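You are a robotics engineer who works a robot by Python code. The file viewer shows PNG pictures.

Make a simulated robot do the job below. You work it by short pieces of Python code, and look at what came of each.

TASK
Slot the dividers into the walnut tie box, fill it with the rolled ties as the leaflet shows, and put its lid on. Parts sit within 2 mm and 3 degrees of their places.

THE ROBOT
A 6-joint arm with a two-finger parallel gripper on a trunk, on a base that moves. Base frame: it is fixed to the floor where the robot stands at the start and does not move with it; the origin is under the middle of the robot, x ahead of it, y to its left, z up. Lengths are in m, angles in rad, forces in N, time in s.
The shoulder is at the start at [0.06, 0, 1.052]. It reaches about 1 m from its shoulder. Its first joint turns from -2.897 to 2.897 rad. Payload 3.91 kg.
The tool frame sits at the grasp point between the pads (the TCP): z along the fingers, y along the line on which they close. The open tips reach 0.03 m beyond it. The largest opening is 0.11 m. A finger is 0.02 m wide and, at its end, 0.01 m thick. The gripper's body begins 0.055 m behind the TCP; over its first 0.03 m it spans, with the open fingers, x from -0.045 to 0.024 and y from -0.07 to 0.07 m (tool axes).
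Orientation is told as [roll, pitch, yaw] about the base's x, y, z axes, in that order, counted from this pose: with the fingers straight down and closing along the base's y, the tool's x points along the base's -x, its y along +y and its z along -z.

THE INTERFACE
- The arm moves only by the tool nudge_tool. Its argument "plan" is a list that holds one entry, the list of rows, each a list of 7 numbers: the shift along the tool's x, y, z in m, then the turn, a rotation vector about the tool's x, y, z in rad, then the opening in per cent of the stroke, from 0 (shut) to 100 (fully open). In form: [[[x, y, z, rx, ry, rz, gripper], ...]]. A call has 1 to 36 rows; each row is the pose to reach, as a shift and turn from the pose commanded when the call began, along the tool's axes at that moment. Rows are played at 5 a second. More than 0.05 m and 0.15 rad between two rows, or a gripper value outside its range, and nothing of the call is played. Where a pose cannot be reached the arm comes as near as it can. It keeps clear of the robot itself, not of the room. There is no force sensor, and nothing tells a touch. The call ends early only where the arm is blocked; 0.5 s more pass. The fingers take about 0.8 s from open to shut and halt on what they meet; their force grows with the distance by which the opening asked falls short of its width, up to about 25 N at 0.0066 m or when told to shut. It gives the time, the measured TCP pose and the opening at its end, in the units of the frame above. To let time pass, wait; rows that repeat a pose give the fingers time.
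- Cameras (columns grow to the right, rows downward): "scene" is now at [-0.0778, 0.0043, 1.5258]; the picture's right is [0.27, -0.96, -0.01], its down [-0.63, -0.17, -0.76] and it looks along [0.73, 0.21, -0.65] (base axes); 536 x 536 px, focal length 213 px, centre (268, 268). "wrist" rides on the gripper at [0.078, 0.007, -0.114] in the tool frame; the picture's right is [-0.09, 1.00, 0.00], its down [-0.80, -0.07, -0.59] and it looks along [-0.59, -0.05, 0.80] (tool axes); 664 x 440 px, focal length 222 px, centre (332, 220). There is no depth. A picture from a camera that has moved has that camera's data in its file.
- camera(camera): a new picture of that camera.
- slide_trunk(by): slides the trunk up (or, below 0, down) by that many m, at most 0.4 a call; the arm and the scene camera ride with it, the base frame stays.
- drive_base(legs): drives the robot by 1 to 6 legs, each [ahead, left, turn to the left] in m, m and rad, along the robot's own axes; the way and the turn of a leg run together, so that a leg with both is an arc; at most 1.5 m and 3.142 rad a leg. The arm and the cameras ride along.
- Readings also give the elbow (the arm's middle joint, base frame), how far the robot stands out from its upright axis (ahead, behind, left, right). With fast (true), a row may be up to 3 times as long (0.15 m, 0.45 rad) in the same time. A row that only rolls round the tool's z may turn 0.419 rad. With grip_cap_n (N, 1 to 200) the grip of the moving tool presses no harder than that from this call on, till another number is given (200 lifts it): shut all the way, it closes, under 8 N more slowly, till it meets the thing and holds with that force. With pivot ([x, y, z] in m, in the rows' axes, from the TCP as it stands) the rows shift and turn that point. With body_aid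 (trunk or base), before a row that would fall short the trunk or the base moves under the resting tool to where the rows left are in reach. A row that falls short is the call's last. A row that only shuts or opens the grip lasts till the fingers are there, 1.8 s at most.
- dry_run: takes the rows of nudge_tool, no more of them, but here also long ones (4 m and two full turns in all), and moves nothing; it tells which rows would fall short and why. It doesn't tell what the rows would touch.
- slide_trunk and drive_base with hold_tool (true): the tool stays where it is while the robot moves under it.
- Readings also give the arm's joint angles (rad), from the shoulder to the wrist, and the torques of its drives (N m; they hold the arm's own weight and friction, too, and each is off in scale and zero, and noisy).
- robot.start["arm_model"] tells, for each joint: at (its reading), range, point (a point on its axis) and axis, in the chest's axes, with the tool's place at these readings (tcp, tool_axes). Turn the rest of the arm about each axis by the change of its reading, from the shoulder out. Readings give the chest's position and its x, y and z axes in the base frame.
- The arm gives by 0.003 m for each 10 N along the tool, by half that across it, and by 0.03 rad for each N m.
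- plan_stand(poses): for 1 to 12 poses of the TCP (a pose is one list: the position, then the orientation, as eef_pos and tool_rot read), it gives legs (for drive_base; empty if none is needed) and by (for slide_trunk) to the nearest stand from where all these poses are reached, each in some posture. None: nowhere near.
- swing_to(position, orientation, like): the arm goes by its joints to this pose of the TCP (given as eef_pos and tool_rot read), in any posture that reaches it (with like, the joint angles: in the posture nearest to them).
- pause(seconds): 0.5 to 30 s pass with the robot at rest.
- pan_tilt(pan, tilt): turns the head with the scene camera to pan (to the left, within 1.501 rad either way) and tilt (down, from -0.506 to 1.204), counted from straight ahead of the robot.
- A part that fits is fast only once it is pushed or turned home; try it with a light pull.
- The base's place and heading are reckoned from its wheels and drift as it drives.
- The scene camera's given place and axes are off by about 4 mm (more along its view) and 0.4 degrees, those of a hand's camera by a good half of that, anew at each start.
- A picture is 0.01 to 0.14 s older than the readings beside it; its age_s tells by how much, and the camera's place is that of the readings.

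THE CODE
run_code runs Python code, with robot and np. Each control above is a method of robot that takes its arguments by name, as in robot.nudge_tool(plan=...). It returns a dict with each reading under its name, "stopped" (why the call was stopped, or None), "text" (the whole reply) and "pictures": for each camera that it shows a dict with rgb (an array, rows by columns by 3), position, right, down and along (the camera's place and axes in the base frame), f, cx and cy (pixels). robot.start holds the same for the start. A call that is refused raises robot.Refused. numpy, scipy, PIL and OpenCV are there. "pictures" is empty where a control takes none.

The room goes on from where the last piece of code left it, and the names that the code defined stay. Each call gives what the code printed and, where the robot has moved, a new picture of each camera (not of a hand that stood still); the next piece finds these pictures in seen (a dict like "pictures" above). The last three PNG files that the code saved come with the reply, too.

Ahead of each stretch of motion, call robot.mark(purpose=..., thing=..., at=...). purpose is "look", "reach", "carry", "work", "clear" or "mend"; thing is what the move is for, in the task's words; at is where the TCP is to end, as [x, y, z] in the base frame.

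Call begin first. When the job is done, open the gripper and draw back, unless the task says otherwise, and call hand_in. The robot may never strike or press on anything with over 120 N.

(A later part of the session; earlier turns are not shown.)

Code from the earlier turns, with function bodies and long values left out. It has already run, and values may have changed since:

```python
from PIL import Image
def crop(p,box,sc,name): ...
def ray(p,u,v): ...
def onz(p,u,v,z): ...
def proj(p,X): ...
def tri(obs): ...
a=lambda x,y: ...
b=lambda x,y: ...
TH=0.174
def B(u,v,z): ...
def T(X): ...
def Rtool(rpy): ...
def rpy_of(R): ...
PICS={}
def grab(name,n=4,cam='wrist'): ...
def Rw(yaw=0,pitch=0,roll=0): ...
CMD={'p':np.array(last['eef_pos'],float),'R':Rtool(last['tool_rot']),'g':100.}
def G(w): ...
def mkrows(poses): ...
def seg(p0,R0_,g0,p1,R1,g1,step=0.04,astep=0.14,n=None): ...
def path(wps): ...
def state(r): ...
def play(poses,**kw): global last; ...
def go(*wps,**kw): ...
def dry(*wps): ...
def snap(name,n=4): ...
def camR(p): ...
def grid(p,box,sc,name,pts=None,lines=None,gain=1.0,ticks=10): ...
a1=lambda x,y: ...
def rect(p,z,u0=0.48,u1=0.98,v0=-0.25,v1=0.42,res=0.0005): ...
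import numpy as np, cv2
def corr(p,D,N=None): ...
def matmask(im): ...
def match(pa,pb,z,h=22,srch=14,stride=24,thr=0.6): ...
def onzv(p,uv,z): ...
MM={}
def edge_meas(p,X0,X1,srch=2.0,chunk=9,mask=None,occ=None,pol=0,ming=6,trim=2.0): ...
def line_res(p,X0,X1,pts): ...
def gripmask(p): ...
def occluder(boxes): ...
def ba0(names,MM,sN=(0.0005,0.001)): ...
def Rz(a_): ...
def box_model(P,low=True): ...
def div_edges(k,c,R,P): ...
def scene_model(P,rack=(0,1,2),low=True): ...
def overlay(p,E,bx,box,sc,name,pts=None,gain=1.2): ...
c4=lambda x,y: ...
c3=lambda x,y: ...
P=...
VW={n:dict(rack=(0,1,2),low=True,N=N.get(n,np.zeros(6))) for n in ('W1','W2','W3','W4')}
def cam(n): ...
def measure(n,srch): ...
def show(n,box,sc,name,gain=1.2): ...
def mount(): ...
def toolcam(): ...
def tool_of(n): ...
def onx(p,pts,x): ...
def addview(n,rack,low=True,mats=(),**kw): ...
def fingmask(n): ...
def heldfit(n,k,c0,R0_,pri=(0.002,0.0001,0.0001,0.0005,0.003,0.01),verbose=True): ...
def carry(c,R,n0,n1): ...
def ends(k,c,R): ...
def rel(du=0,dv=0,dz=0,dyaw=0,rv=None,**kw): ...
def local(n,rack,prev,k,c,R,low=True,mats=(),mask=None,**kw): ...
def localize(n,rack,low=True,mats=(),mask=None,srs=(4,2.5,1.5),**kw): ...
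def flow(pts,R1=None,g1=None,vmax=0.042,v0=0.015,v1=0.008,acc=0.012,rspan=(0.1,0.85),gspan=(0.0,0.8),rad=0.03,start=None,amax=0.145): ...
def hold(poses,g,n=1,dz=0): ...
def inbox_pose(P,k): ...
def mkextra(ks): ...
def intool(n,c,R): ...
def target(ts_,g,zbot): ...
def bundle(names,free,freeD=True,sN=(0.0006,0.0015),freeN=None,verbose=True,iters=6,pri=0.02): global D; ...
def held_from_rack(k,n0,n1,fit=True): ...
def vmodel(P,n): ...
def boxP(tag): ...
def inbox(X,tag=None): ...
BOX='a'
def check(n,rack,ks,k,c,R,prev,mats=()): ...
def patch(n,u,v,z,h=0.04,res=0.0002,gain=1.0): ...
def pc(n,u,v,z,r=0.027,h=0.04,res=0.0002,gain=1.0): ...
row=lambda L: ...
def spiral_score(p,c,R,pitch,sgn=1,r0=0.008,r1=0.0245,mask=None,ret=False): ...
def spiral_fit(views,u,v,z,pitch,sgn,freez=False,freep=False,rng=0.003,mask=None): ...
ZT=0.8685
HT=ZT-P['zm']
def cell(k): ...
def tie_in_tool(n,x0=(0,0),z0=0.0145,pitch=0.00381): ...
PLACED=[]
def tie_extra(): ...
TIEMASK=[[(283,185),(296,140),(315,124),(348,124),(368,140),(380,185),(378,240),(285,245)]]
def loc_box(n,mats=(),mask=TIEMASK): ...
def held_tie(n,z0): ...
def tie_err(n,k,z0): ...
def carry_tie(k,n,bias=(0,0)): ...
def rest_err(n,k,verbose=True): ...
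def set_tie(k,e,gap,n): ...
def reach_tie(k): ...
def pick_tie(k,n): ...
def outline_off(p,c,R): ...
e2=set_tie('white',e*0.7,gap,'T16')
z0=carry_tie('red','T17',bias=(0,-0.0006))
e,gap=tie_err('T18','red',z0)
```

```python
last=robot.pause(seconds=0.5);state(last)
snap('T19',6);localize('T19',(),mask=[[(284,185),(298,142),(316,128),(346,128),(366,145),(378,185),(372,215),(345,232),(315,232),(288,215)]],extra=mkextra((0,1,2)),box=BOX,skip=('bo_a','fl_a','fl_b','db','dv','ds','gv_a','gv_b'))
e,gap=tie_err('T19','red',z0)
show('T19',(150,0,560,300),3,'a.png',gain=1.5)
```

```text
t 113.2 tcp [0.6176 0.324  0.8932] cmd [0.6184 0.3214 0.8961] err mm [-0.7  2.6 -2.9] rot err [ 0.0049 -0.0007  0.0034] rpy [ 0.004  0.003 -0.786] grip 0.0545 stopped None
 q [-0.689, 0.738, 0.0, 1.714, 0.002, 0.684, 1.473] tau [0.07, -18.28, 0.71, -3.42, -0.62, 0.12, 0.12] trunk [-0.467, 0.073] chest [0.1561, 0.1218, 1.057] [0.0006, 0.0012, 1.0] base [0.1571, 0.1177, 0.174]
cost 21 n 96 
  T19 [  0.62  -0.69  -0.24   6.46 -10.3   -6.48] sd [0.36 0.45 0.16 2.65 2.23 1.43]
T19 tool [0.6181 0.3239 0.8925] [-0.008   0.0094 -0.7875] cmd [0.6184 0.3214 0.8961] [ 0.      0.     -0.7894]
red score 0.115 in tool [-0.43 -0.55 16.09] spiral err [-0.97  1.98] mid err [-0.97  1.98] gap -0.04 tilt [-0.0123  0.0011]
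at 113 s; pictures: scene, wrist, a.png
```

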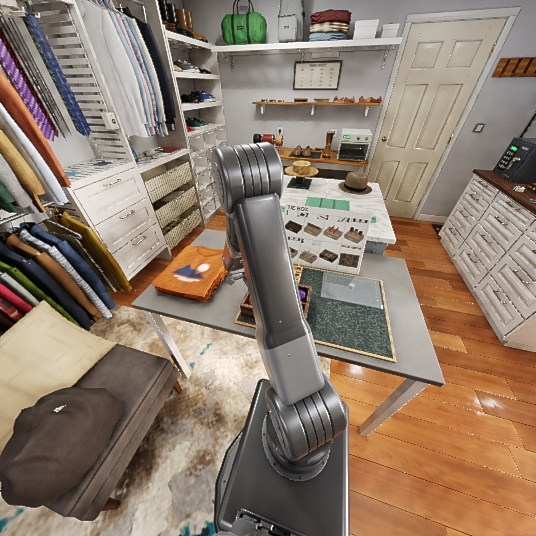

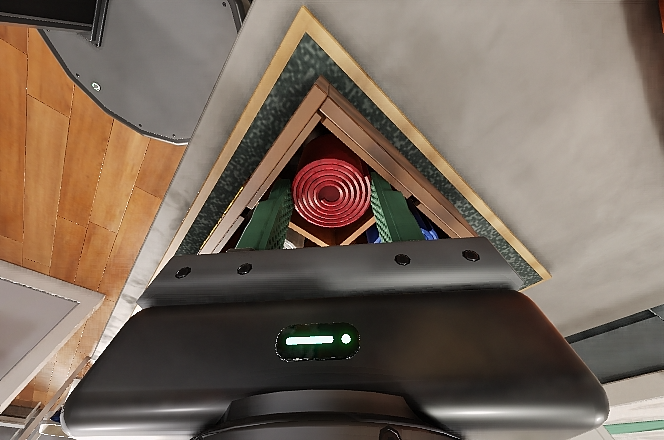

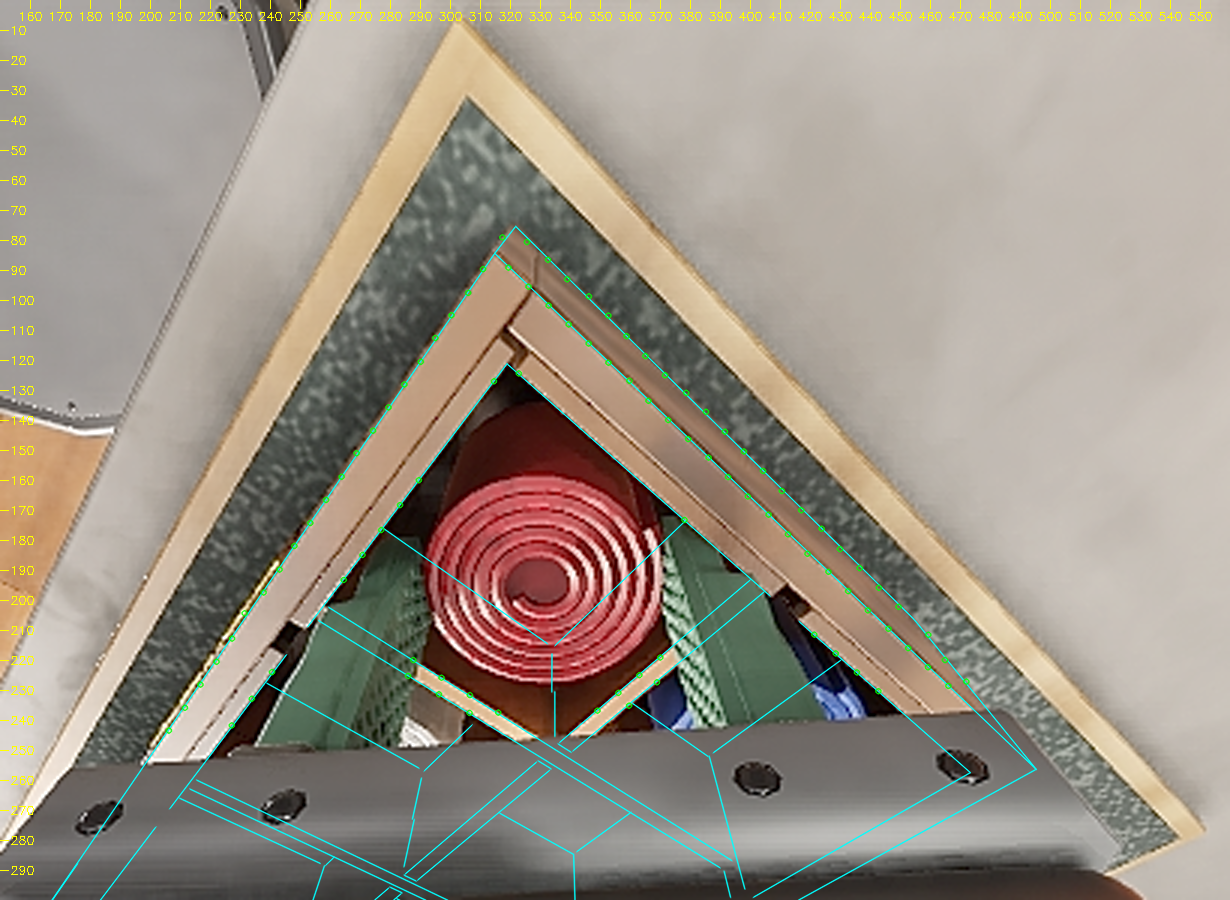

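```python
robot.mark(purpose="carry",thing="red tie",at=B(0.6186,0.3215,0.893).tolist())
go(rel(0.0006,-0.0021,0.0008,n=3))
RM=[[(284,185),(298,142),(316,128),(346,128),(366,145),(378,185),(372,215),(345,232),(315,232),(288,215)]]
def loc_corner(n):
    for key in [k for k in MM if k[1]==n]: del MM[key]
    addview(n,(),True,mask=RM,extra=mkextra((0,1,2)),box=BOX,skip=('bo_a','bo_b','vo','fl_a','fl_b','db','dv','ds','gv_a','gv_b'))
    for sr in(4,2.5,1.5):
        measure(n,sr);bundle([n],[],freeD=False,verbose=sr<2,sN=(0.002,0.002))
    p_,R_=tool_of(n);print(n,'tool',T(p_),rpy_of(R_)-[0,0,TH])
snap('T20',6);loc_corner('T20');e,gap=tie_err('T20','red',z0)
```

```text
t 114.8 tcp [0.6184 0.3188 0.8981] cmd [0.619  0.3193 0.8969] err mm [-0.5 -0.4  1.2] rot err [0.0035 0.0007 0.0034] rpy [ 0.002  0.003 -0.786] grip 0.0545 stopped None
 q [-0.682, 0.726, 0.0, 1.717, 0.002, 0.695, 1.466] tau [-0.15, -18.58, 0.56, -4.31, -0.79, 0.1, 0.12] trunk [-0.467, 0.073] chest [0.1562, 0.1218, 1.057] [0.0007, 0.0012, 1.0] base [0.1572, 0.1177, 0.174]
cost 15 n 82 
  T20 [-0.25 -0.94  0.75 -0.01 -2.13 -3.65] sd [0.25 0.34 0.19 1.89 1.56 1.1 ]
T20 tool [0.6187 0.3202 0.8968] [-0.0021  0.0031 -0.786 ]
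red score 0.113 in tool [-0.42 -0.56 16.09] spiral err [-0.05 -1.78] mid err [-0.05 -1.78] gap 4.25 tilt [-0.0037  0.0007]
at 115 s; pictures: scene, wrist
```

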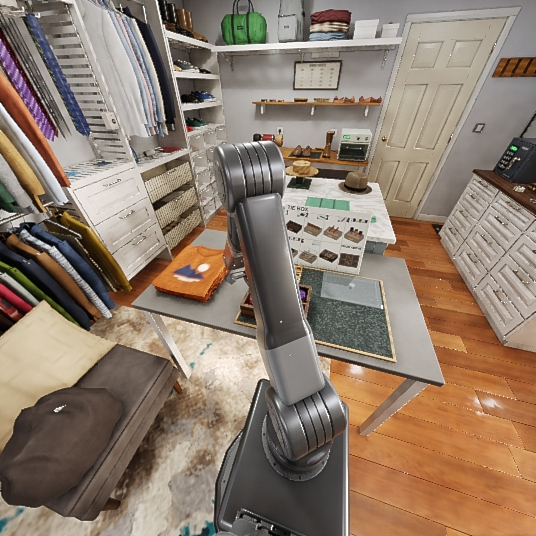

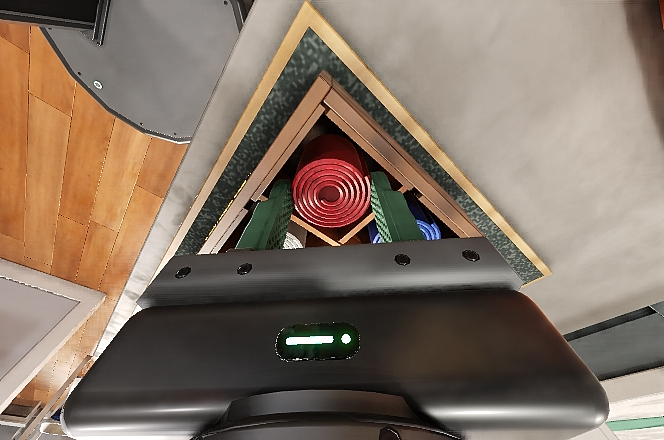

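```python
ps=path([rel(0,0.0017,-0.5*gap,n=1),rel(0,0.0017,-gap-0.0005,n=1)])
play(hold(ps,0,1))
snap('T21',6);loc_corner('T21');e,gap=tie_err('T21','red',z0)
if np.hypot(*e)<0.0012 and gap<0.001:
    robot.mark(purpose="clear",thing="red tie",at=CMD['p'].tolist())
    play(hold([],G(0.060)));PLACED.append('red');snap('T22',6);loc_corner('T22');rest_err('T22','red')
```

```text
t 115.5 tcp [0.6189 0.3215 0.8937] cmd [0.619  0.321  0.8921] err mm [-0.   0.5  1.6] rot err [ 0.0049 -0.0007  0.0034] rpy [ 0.004  0.003 -0.786] grip 0.0545 stopped None
 q [-0.686, 0.737, 0.0, 1.716, 0.002, 0.684, 1.47] tau [0.02, -18.41, 0.77, -3.99, -0.57, -0.02, 0.05] trunk [-0.467, 0.073] chest [0.1562, 0.1219, 1.057] [0.0007, 0.0012, 1.0] base [0.1572, 0.1177, 0.174]
cost 18 n 76 
  T21 [ 0.09 -0.18 -0.57 -0.1  -2.36 -3.2 ] sd [0.25 0.34 0.19 1.92 1.59 1.16]
T21 tool [0.6186 0.3223 0.893 ] [ 0.0006  0.002  -0.786 ]
red score 0.115 in tool [-0.43 -0.55 16.09] spiral err [0.   0.37] mid err [0.   0.37] gap 0.43 tilt [-0.001   0.0019]
t 116.6 tcp [0.6186 0.3214 0.8935] cmd [0.619  0.321  0.8921] err mm [-0.4  0.4  1.4] rot err [0.0035 0.0007 0.0034] rpy [ 0.002  0.003 -0.786] grip 0.0597 stopped None
 q [-0.686, 0.738, 0.0, 1.716, 0.002, 0.686, 1.47] tau [-0.65, -18.83, 0.71, -3.97, -0.66, -0.02, 0.09] trunk [-0.467, 0.073] chest [0.1562, 0.1218, 1.057] [0.0007, 0.0012, 1.0] base [0.1572, 0.1177, 0.174]
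cost 14 n 73 
  T22 [-0.47  0.08 -0.63 -0.02 -2.31 -4.18] sd [0.24 0.33 0.18 1.92 1.53 1.13]
T22 tool [0.618  0.3216 0.893 ] [-0.0013  0.0021 -0.7852]
T22 red score 0.115 spiral err [-0.29 -0.01] outline err [-0.29 -0.01] mid [-0.29 -0.01]
at 117 s; pictures: scene, wrist
```

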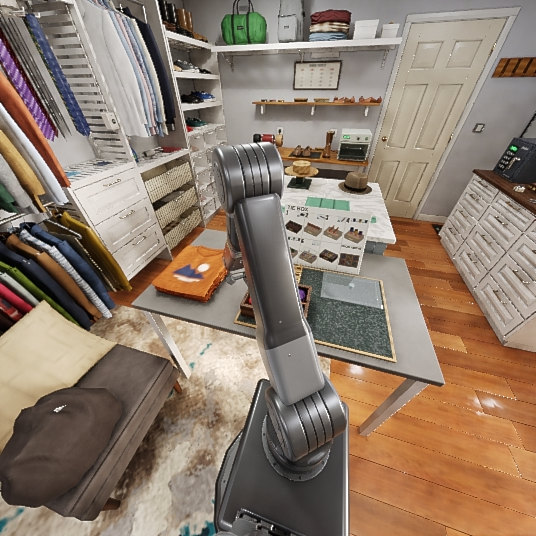

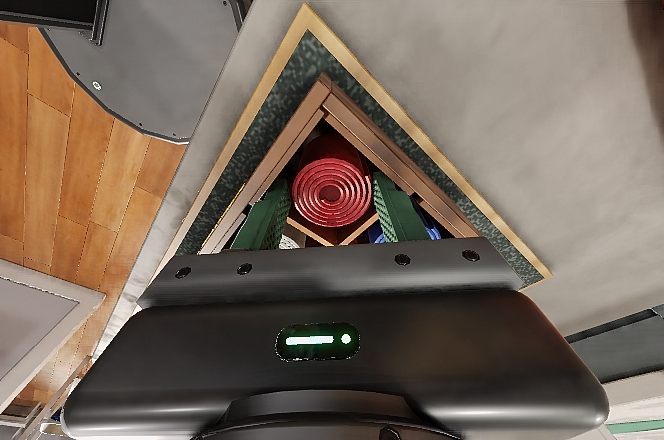

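```python
grid(PICS['T5'],(400,20,664,290),4.5,'a.png')
grid(PICS['T2'],(80,80,380,310),4.5,'b.png')
grid(PICS['T11'],(340,70,640,280),4.5,'c.png')
```

```text
at 117 s; pictures: a.png, b.png, c.png
```

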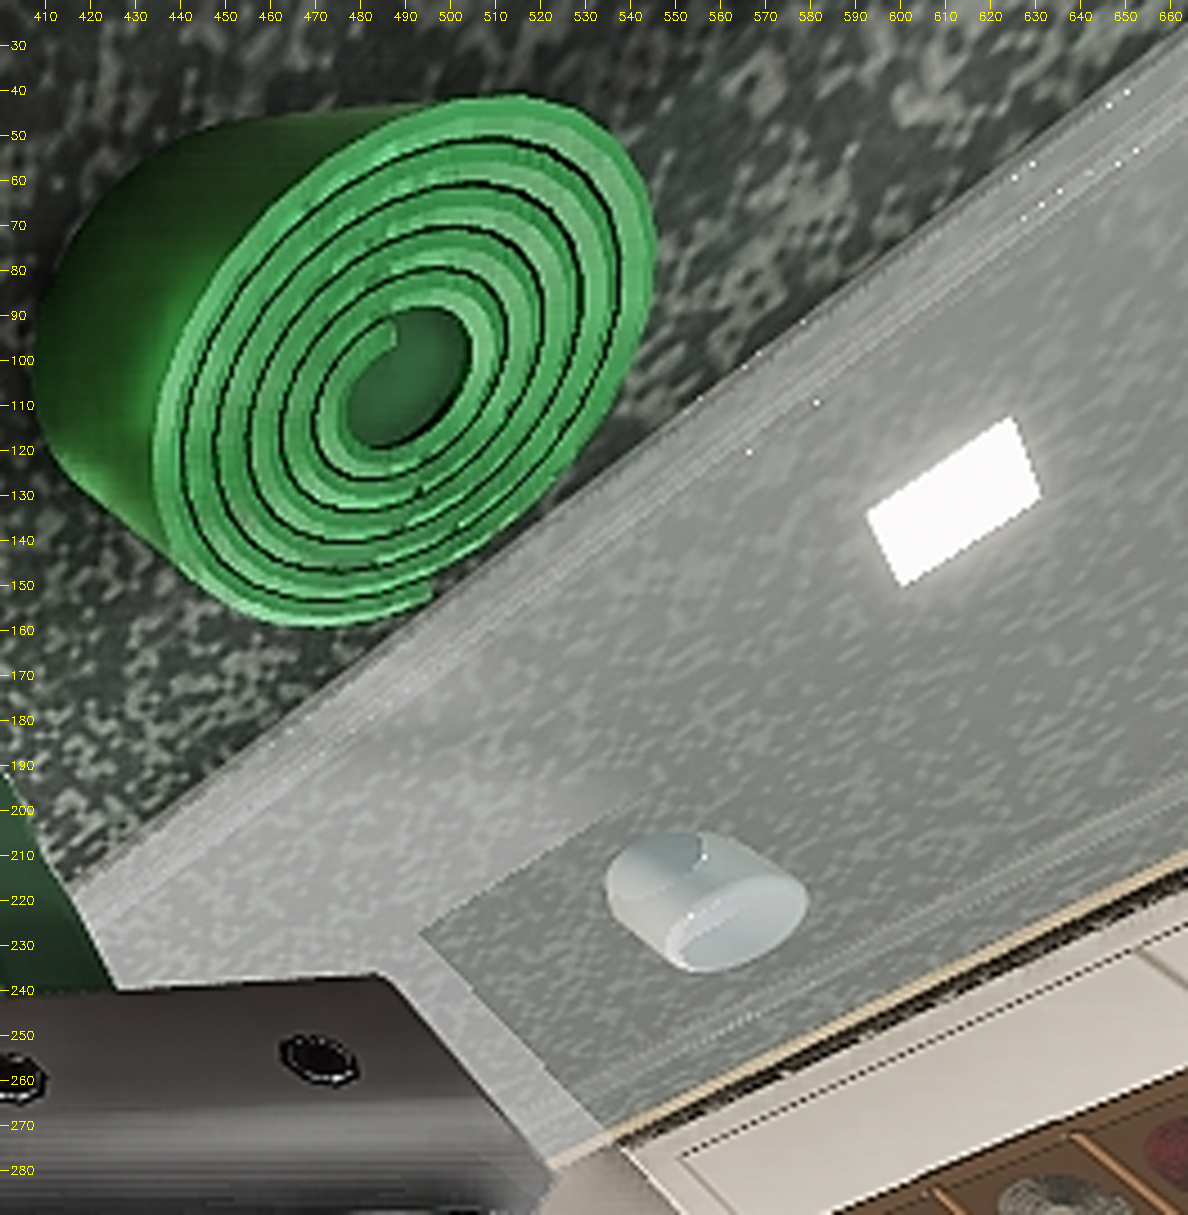

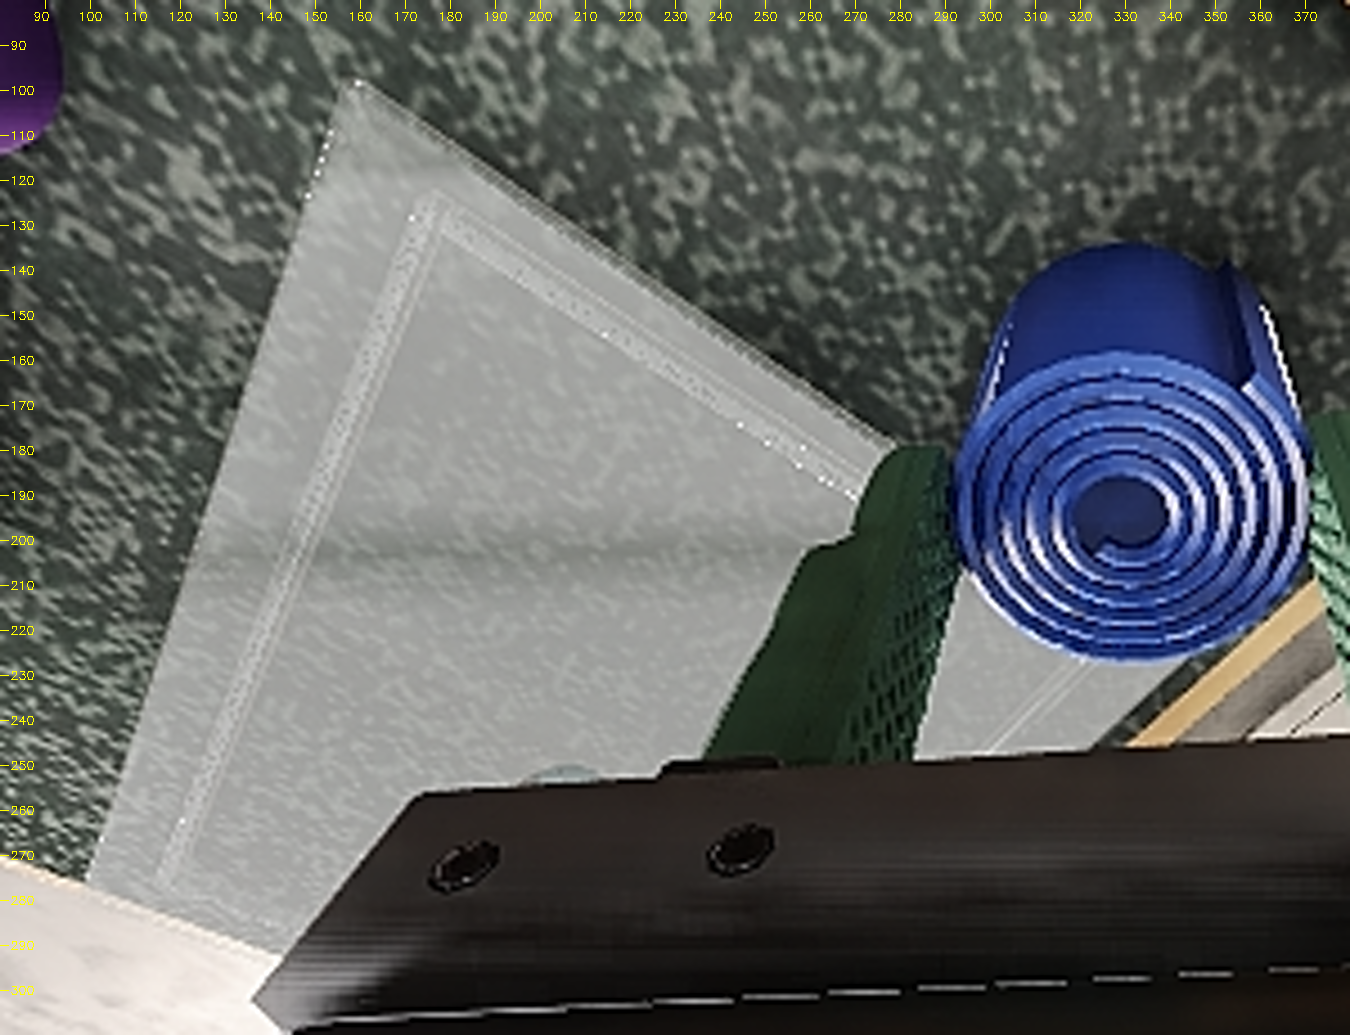

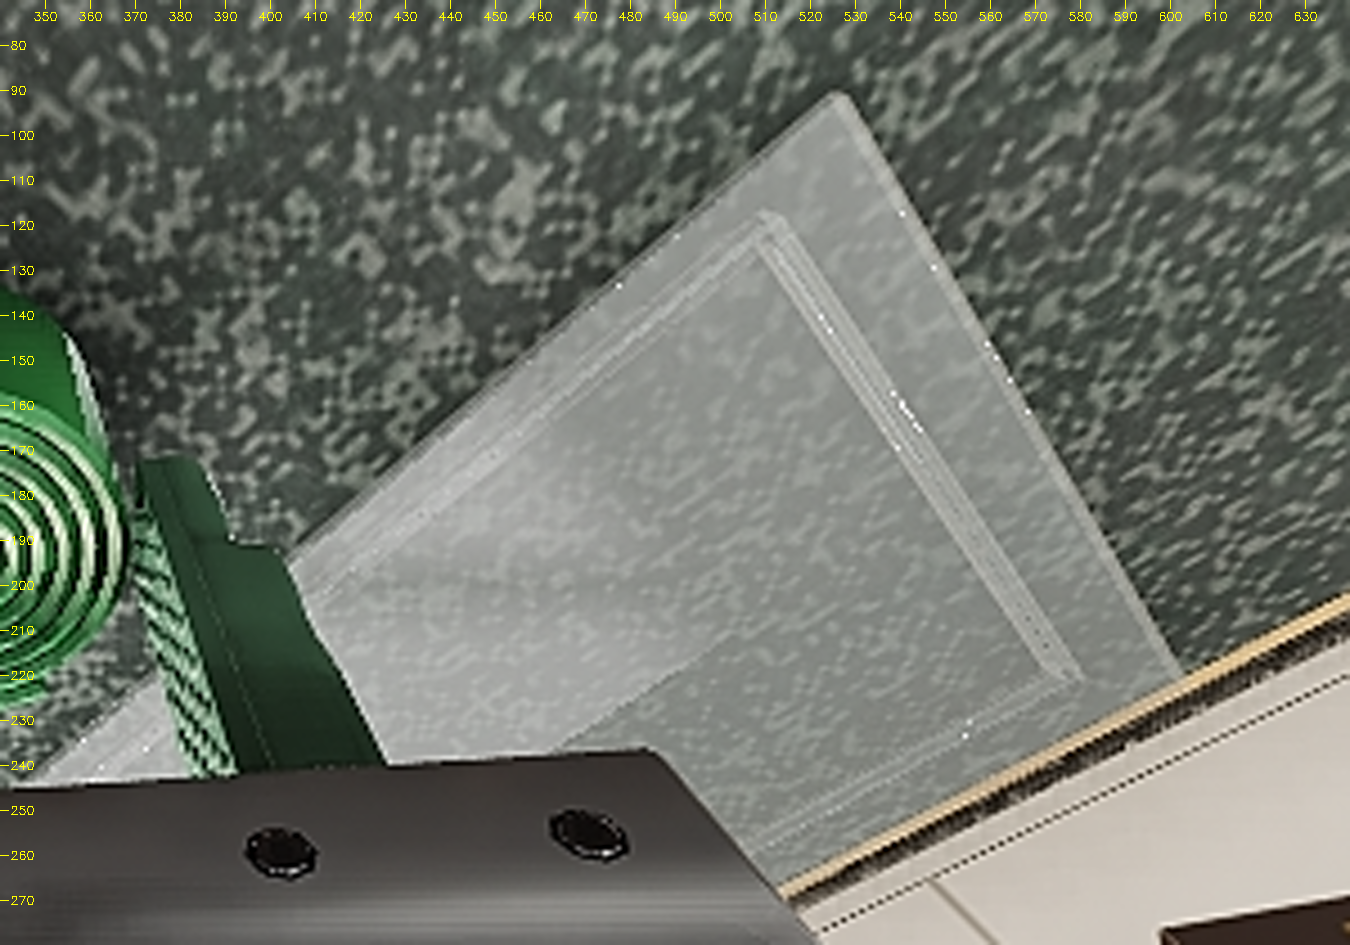

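```python
X,e=tri([(cam('T5'),565,225),(cam('W1'),363.3,209.5),(cam('W19'),119,282.5)]);print('knob top',T(X),np.round(np.array(e)*1000,1))
X,e=tri([(cam('T2'),159,99),(cam('T11'),527.5,92),(cam('W1'),423,166.5)]);print('corner',T(X),np.round(np.array(e)*1000,1))
X,e=tri([(cam('T2'),175,123),(cam('T11'),510,116)]);print('lip corner',T(X),np.round(np.array(e)*1000,1))
print(T(onzv(cam('W1'),[(303.2,176),(423,166.5),(412.7,230),(314,237)],0.822)))
print(T(onzv(cam('T5'),[(550,232),(579.5,220),(566,215),(558,235.7)],0.845)))
def lid_edges(c,R,Q):
    W=lambda a_,b_,z:c+R@np.array([a_,b_,z]);la,lb,t=Q['la'],Q['lb'],Q['lt'];E={}
    for s_ in(-1,1):
        for nm,z in(('lt',0),('lb',-t)):
            E[nm+'_a',s_]=(W(s_*la,-lb,z),W(s_*la,lb,z));E[nm+'_b',s_]=(W(-la,s_*lb,z),W(la,s_*lb,z))
    return E
def lid_sil(p,c,R,Q):
    E=lid_edges(c,R,Q);o=(p['position']-c)@R;out={}
    for (nm,s_),v in E.items():
        i=0 if nm[-1]=='a' else 1;facing=s_*o[i]>(Q['la'],Q['lb'])[i]
        if (nm[:2]=='lb')==facing:out[nm,s_]=v
    return out
LQ=dict(lu=0.847,lv=-0.06,ly=0.,lz=0.8225,la=0.0884,lb=0.128,lt=0.003)
lidpose=lambda Q:(B(Q['lu'],Q['lv'],Q['lz']),Rz(TH+Q['ly']))
for i,n in enumerate(['T2','T11','W1']):
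    overlay(cam(n),lid_edges(*lidpose(LQ),LQ),[],[(80,80,380,310),(340,70,640,280),(290,155,440,250)][i],[4,4,8][i],'abc'[i]+'.png')
```

```text
knob top [ 0.8446 -0.0591  0.8465] [0.8 1.2 0.5]
corner [0.7605 0.0689 0.823 ] [0.1 0.3 0.3]
lip corner [0.7715 0.0557 0.816 ] [0.5 0.5]
[[ 0.7606 -0.1875  0.822 ]
 [ 0.7612  0.0694  0.822 ]
 [ 0.9352  0.0698  0.822 ]
 [ 0.9366 -0.1879  0.822 ]]
[[ 0.8465 -0.0696  0.845 ]
 [ 0.8516 -0.048   0.845 ]
 [ 0.8366 -0.0535  0.845 ]
 [ 0.8569 -0.0667  0.845 ]]
at 117 s; pictures: a.png, b.png, c.png
```

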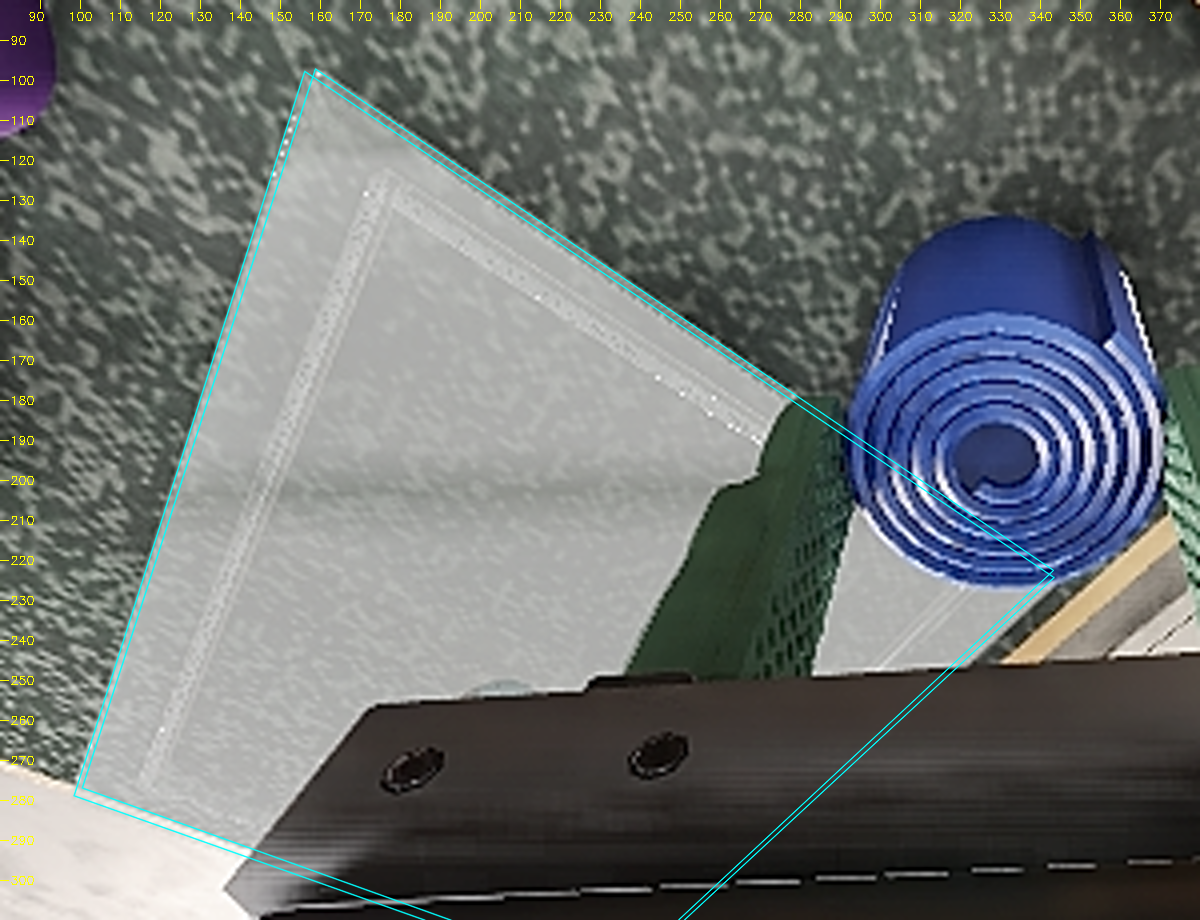

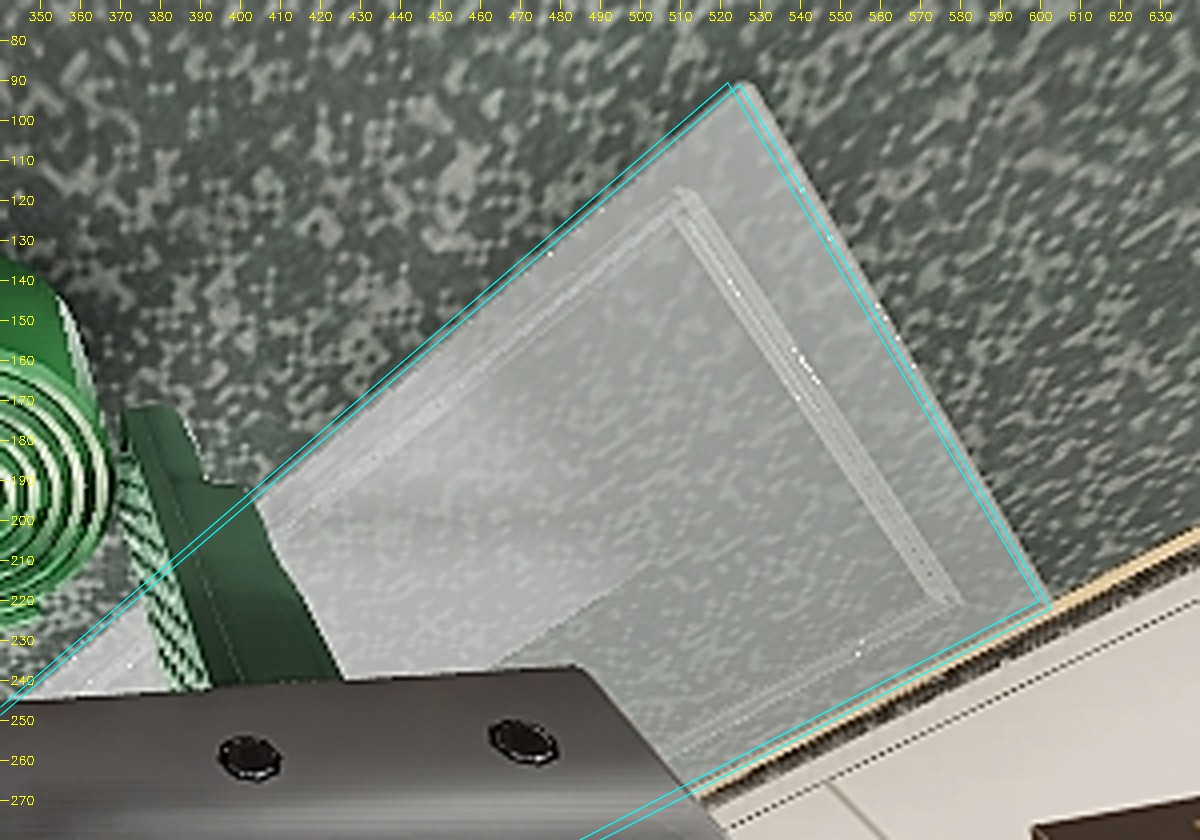

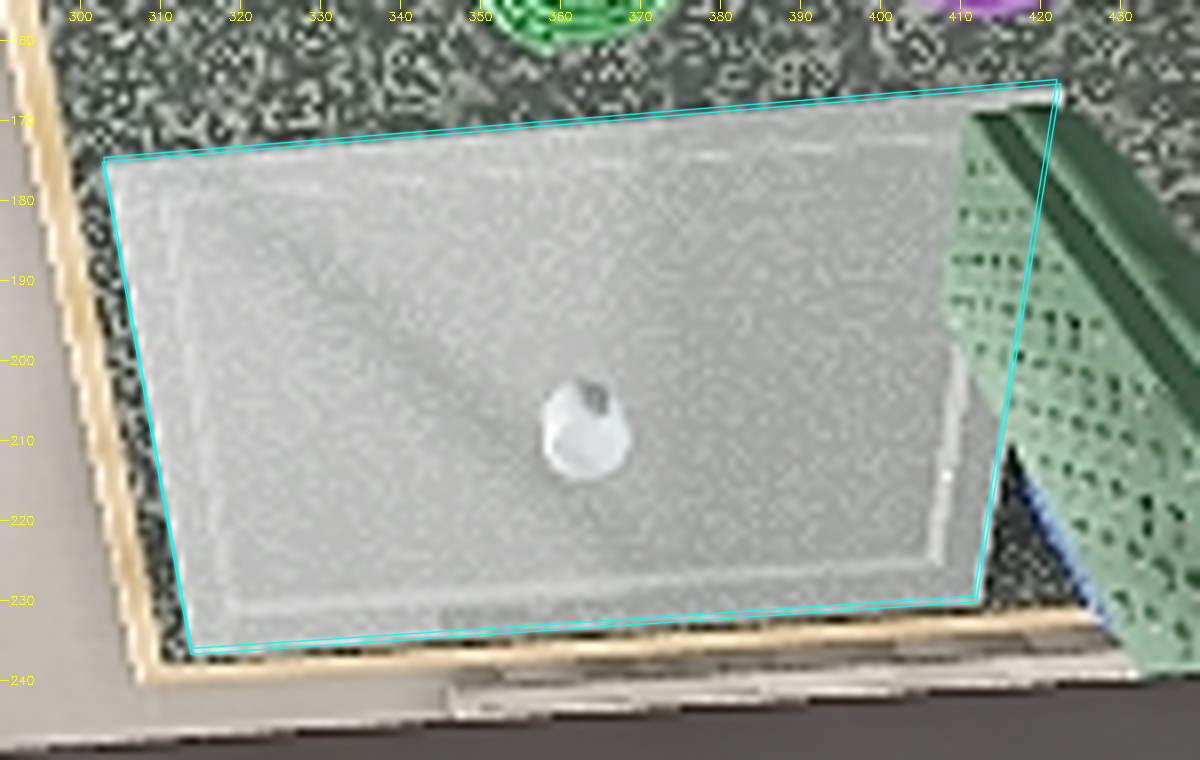

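```python
robot.mark(purpose="reach",thing="lid",at=B(0.848,-0.059,0.857).tolist())
c0=T(CMD['p'])
play(flow([(c0[0],c0[1],0.965),(0.70,0.215,0.985)],R1=Rw(-0.004),g1=G(0.048),rspan=(0.2,1.0),gspan=(0.25,0.9),rad=0.025,v0=0.004,acc=0.009))
snap('L1',8)
localize('L1',(),mats=('W1','T8','T11','T17','W3'),mask=[],extra=tie_extra(),box=BOX)
for k in PLACED:rest_err('L1',k)
show('L1',(150,0,560,260),3.5,'a.png',gain=1.3)
```

```text
t 119.3 tcp [0.7003 0.2135 0.9864] cmd [0.7   0.215 0.985] err mm [ 0.3 -1.5  1.4] rot err [ 0.003 -0.     0.005] rpy [0.003 0.    0.001] grip 0.0523 stopped None
 q [-0.394, 0.616, 0.0, 1.557, 0.002, 0.963, 0.391] tau [-0.62, -19.03, 1.04, -6.49, -0.87, 0.07, 0.09] trunk [-0.467, 0.073] chest [0.1565, 0.1213, 1.057] [0.001, 0.0007, 1.0] base [0.1571, 0.1177, 0.174]
mat W1 L1 37
mat T8 L1 18
mat T11 L1 52
mat T17 L1 64
mat W3 L1 3
cost 114 n 580 
  L1 [-1.05 -1.75 -0.56 -2.56  2.73 -1.87] sd [0.08 0.09 0.07 0.3  0.23 0.15]
L1 tool [0.6996 0.2144 0.9848] [ 0.0019 -0.0042  0.0019] cmd [0.7   0.215 0.985] [ 0.     0.    -0.004]
L1 blue score 0.125 spiral err [-0.23  0.52] outline err [-0.23  0.52] mid [-0.23  0.52]
L1 yellow score 0.083 spiral err [-0.86 -1.  ] outline err [-0.86 -1.  ] mid [-0.86 -1.  ]
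L1 purple score 0.103 spiral err [-0.99 -1.59] outline err [-0.99 -1.59] mid [-0.99 -1.59]
L1 green score 0.087 spiral err [ 0.04 -0.77] outline err [ 0.04 -0.77] mid [ 0.04 -0.77]
L1 white score 0.051 spiral err [0.22 1.26] outline err [0.22 1.26] mid [0.22 1.26]
L1 red score 0.107 spiral err [-0.18 -0.04] outline err [-0.18 -0.04] mid [-0.18 -0.04]
at 119 s; pictures: scene, wrist, a.png
```

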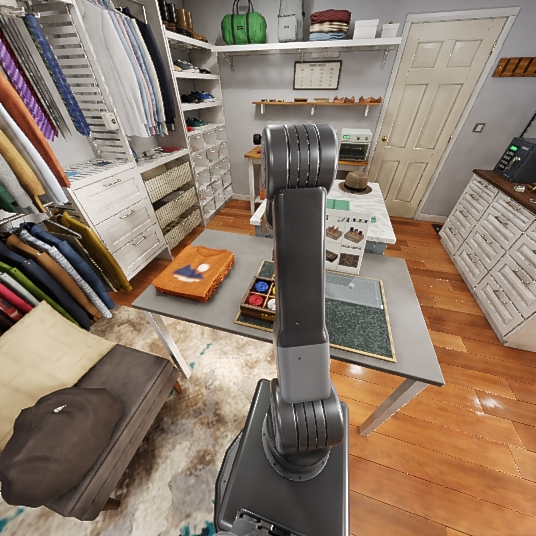

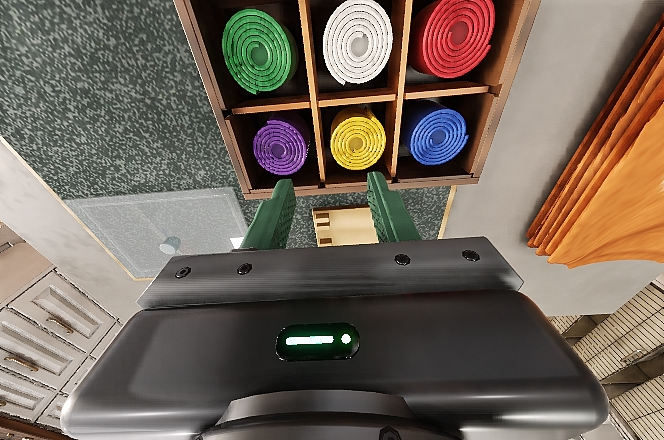

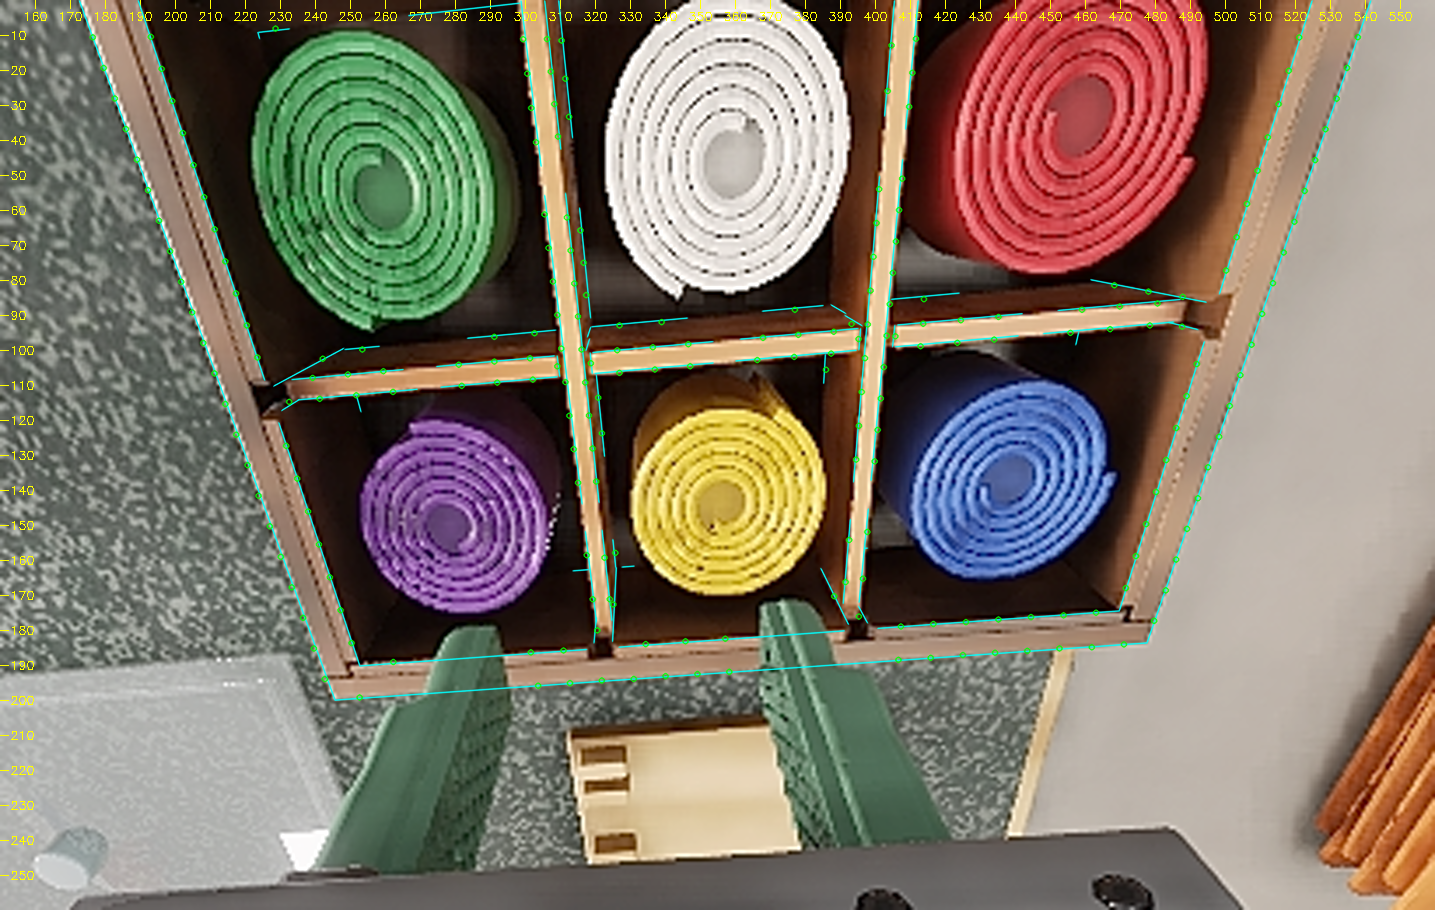

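```python
P.update(bu_b=P['bu_a'],bv_b=P['bv_a'],by_b=P['by_a']);BOX='b';VW['L1']['box']='b'
VW['L1']['skip']=('fl_a','fl_b','db','dv','ds','bo_a','bo_b')
for sr in(2,1.5):
    measure('L1',sr);bundle(['L1'],['bu_b','bv_b','by_b','iu0','iv1','iv2'],freeD=False,sN=(0.003,0.006))
print(P['bu_a'],P['bv_a'],P['by_a'])
for k in PLACED:rest_err('L1',k)
# without the mat at all
sav={k:MM.pop(k) for k in list(MM) if k[1]=='L1'};N_=VW['L1']['N'].copy()
measure('L1',1.5);bundle(['L1'],[],freeD=False,sN=(0.003,0.006))
for k in PLACED:rest_err('L1',k)
im=np.concatenate([row([pc('L1',*cell(k)[:2],P['zf']+HT,h=0.045,res=0.0002) for k in ks]) for ks in(('blue','yellow','purple'),('red','white','green'))],0);Image.fromarray(im).save('a.png')
MM.update(sav);VW['L1']['N']=N_
```

```text
cost 46 n 562 bu_b=0.0004(0.1) bv_b=0.0001(0.1) by_b=-0.0054(0.5) iu0=0.0004(0.1) iv1=-0.0397(0.1) iv2=0.0399(0.1)
  L1 [-0.9  -0.46  0.27  0.94  1.24 -0.17] sd [0.09 0.17 0.1  0.47 0.28 0.22]
cost 33 n 558 bu_b=0.0004(0.1) bv_b=0.0001(0.1) by_b=-0.0053(0.6) iu0=0.0004(0.1) iv1=-0.0397(0.1) iv2=0.0399(0.1)
  L1 [-0.9  -0.47  0.27  0.93  1.22 -0.18] sd [0.09 0.17 0.1  0.47 0.28 0.22]
-0.00010226729190164684 0.0002562953690518035 -0.0016371890136188056
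L1 blue score 0.125 spiral err [-0.12  0.63] outline err [-0.12  0.63] mid [-0.12  0.63]
L1 yellow score 0.083 spiral err [-0.63 -0.84] outline err [-0.63 -0.84] mid [-0.63 -0.84]
L1 purple score 0.103 spiral err [-0.66 -1.38] outline err [-0.66 -1.38] mid [-0.66 -1.38]
L1 green score 0.087 spiral err [ 0.45 -0.75] outline err [ 0.45 -0.75] mid [ 0.45 -0.75]
L1 white score 0.051 spiral err [0.48 1.35] outline err [0.48 1.35] mid [0.48 1.35]
L1 red score 0.107 spiral err [-0.02  0.08] outline err [-0.02  0.08] mid [-0.02  0.08]
cost 13 n 210 
  L1 [-0.8  -0.53  0.19  0.53  0.88 -0.34] sd [0.39 0.38 0.24 1.82 1.32 0.8 ]
L1 blue score 0.125 spiral err [-0.12  0.64] outline err [-0.12  0.64] mid [-0.12  0.64]
L1 yellow score 0.083 spiral err [-0.63 -0.83] outline err [-0.63 -0.83] mid [-0.63 -0.83]
L1 purple score 0.103 spiral err [-0.66 -1.39] outline err [-0.66 -1.39] mid [-0.66 -1.39]
L1 green score 0.087 spiral err [ 0.43 -0.74] outline err [ 0.43 -0.74] mid [ 0.43 -0.74]
L1 white score 0.051 spiral err [0.47 1.36] outline err [0.47 1.36] mid [0.47 1.36]
L1 red score 0.107 spiral err [-0.02  0.08] outline err [-0.02  0.08] mid [-0.02  0.08]
at 119 s; pictures: a.png
```

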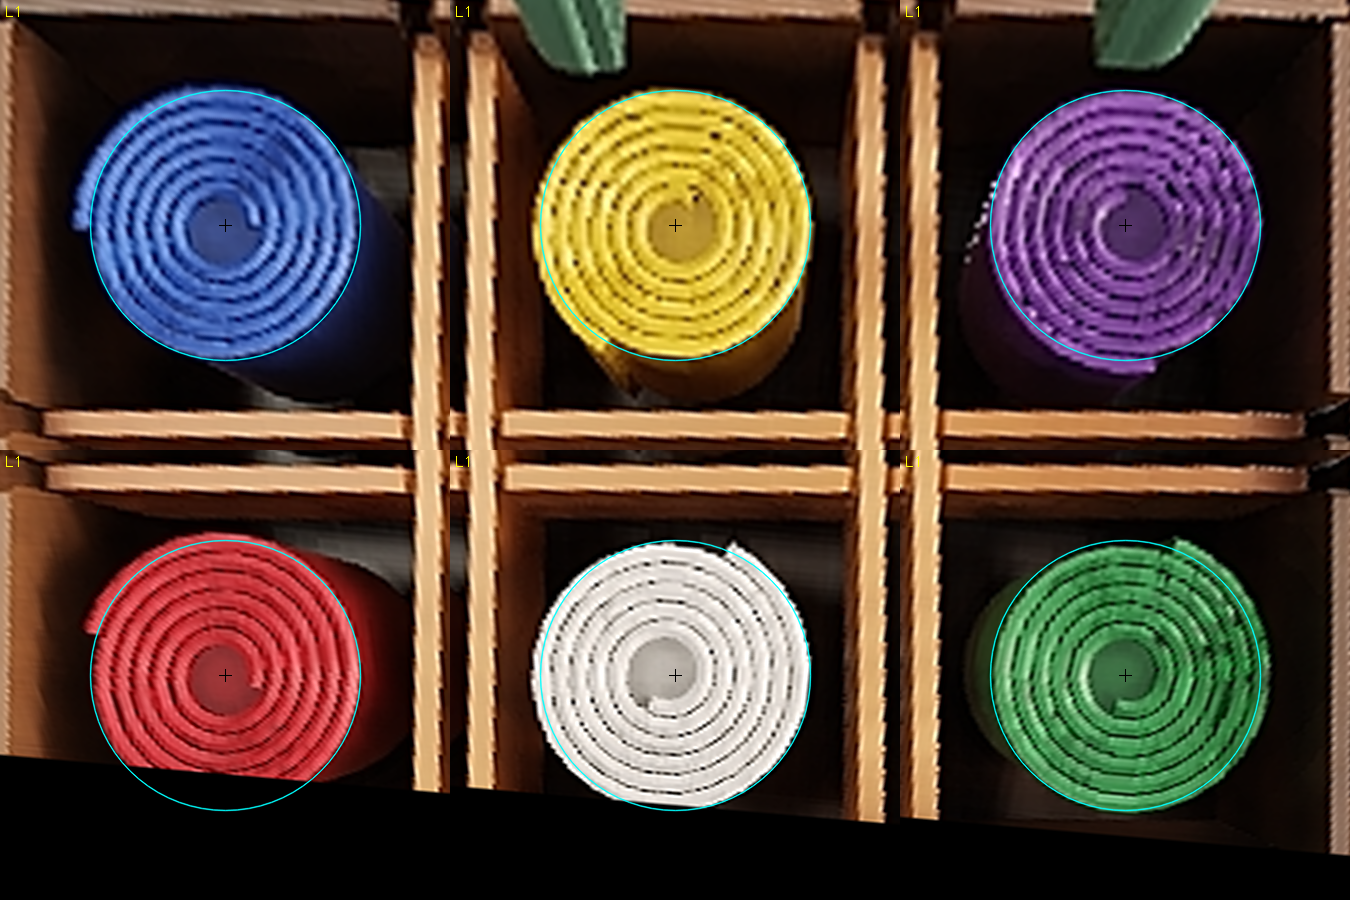

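```python
robot.mark(purpose="reach",thing="lid",at=B(0.8475,-0.059,0.8575).tolist())
play(flow([(0.8475,-0.059,0.935),(0.8475,-0.059,0.8575)],R1=Rw(-0.004),g1=G(0.046),rad=0.035,v1=0.006))
snap('L2',8)
grid(PICS['L2'],(0,0,664,300),2.2,'a.png');grid(PICS['L2'],(260,140,400,255),7,'b.png')
```

```text
t 122.8 tcp [ 0.8475 -0.0583  0.8583] cmd [ 0.8475 -0.059   0.8575] err mm [0.  0.7 0.8] rot err [ 0.001 -0.     0.   ] rpy [ 0.001  0.    -0.004] grip 0.0463 stopped None
 q [0.134, 1.075, 0.0, 1.082, 0.002, 0.983, -0.133] tau [-0.52, -27.23, 1.09, -6.1, -0.9, -0.02, 0.18] trunk [-0.467, 0.073] chest [0.1576, 0.1196, 1.0568] [0.0019, 0.0, 1.0] base [0.1572, 0.1177, 0.174]
at 123 s; pictures: scene, wrist, a.png, b.png
```

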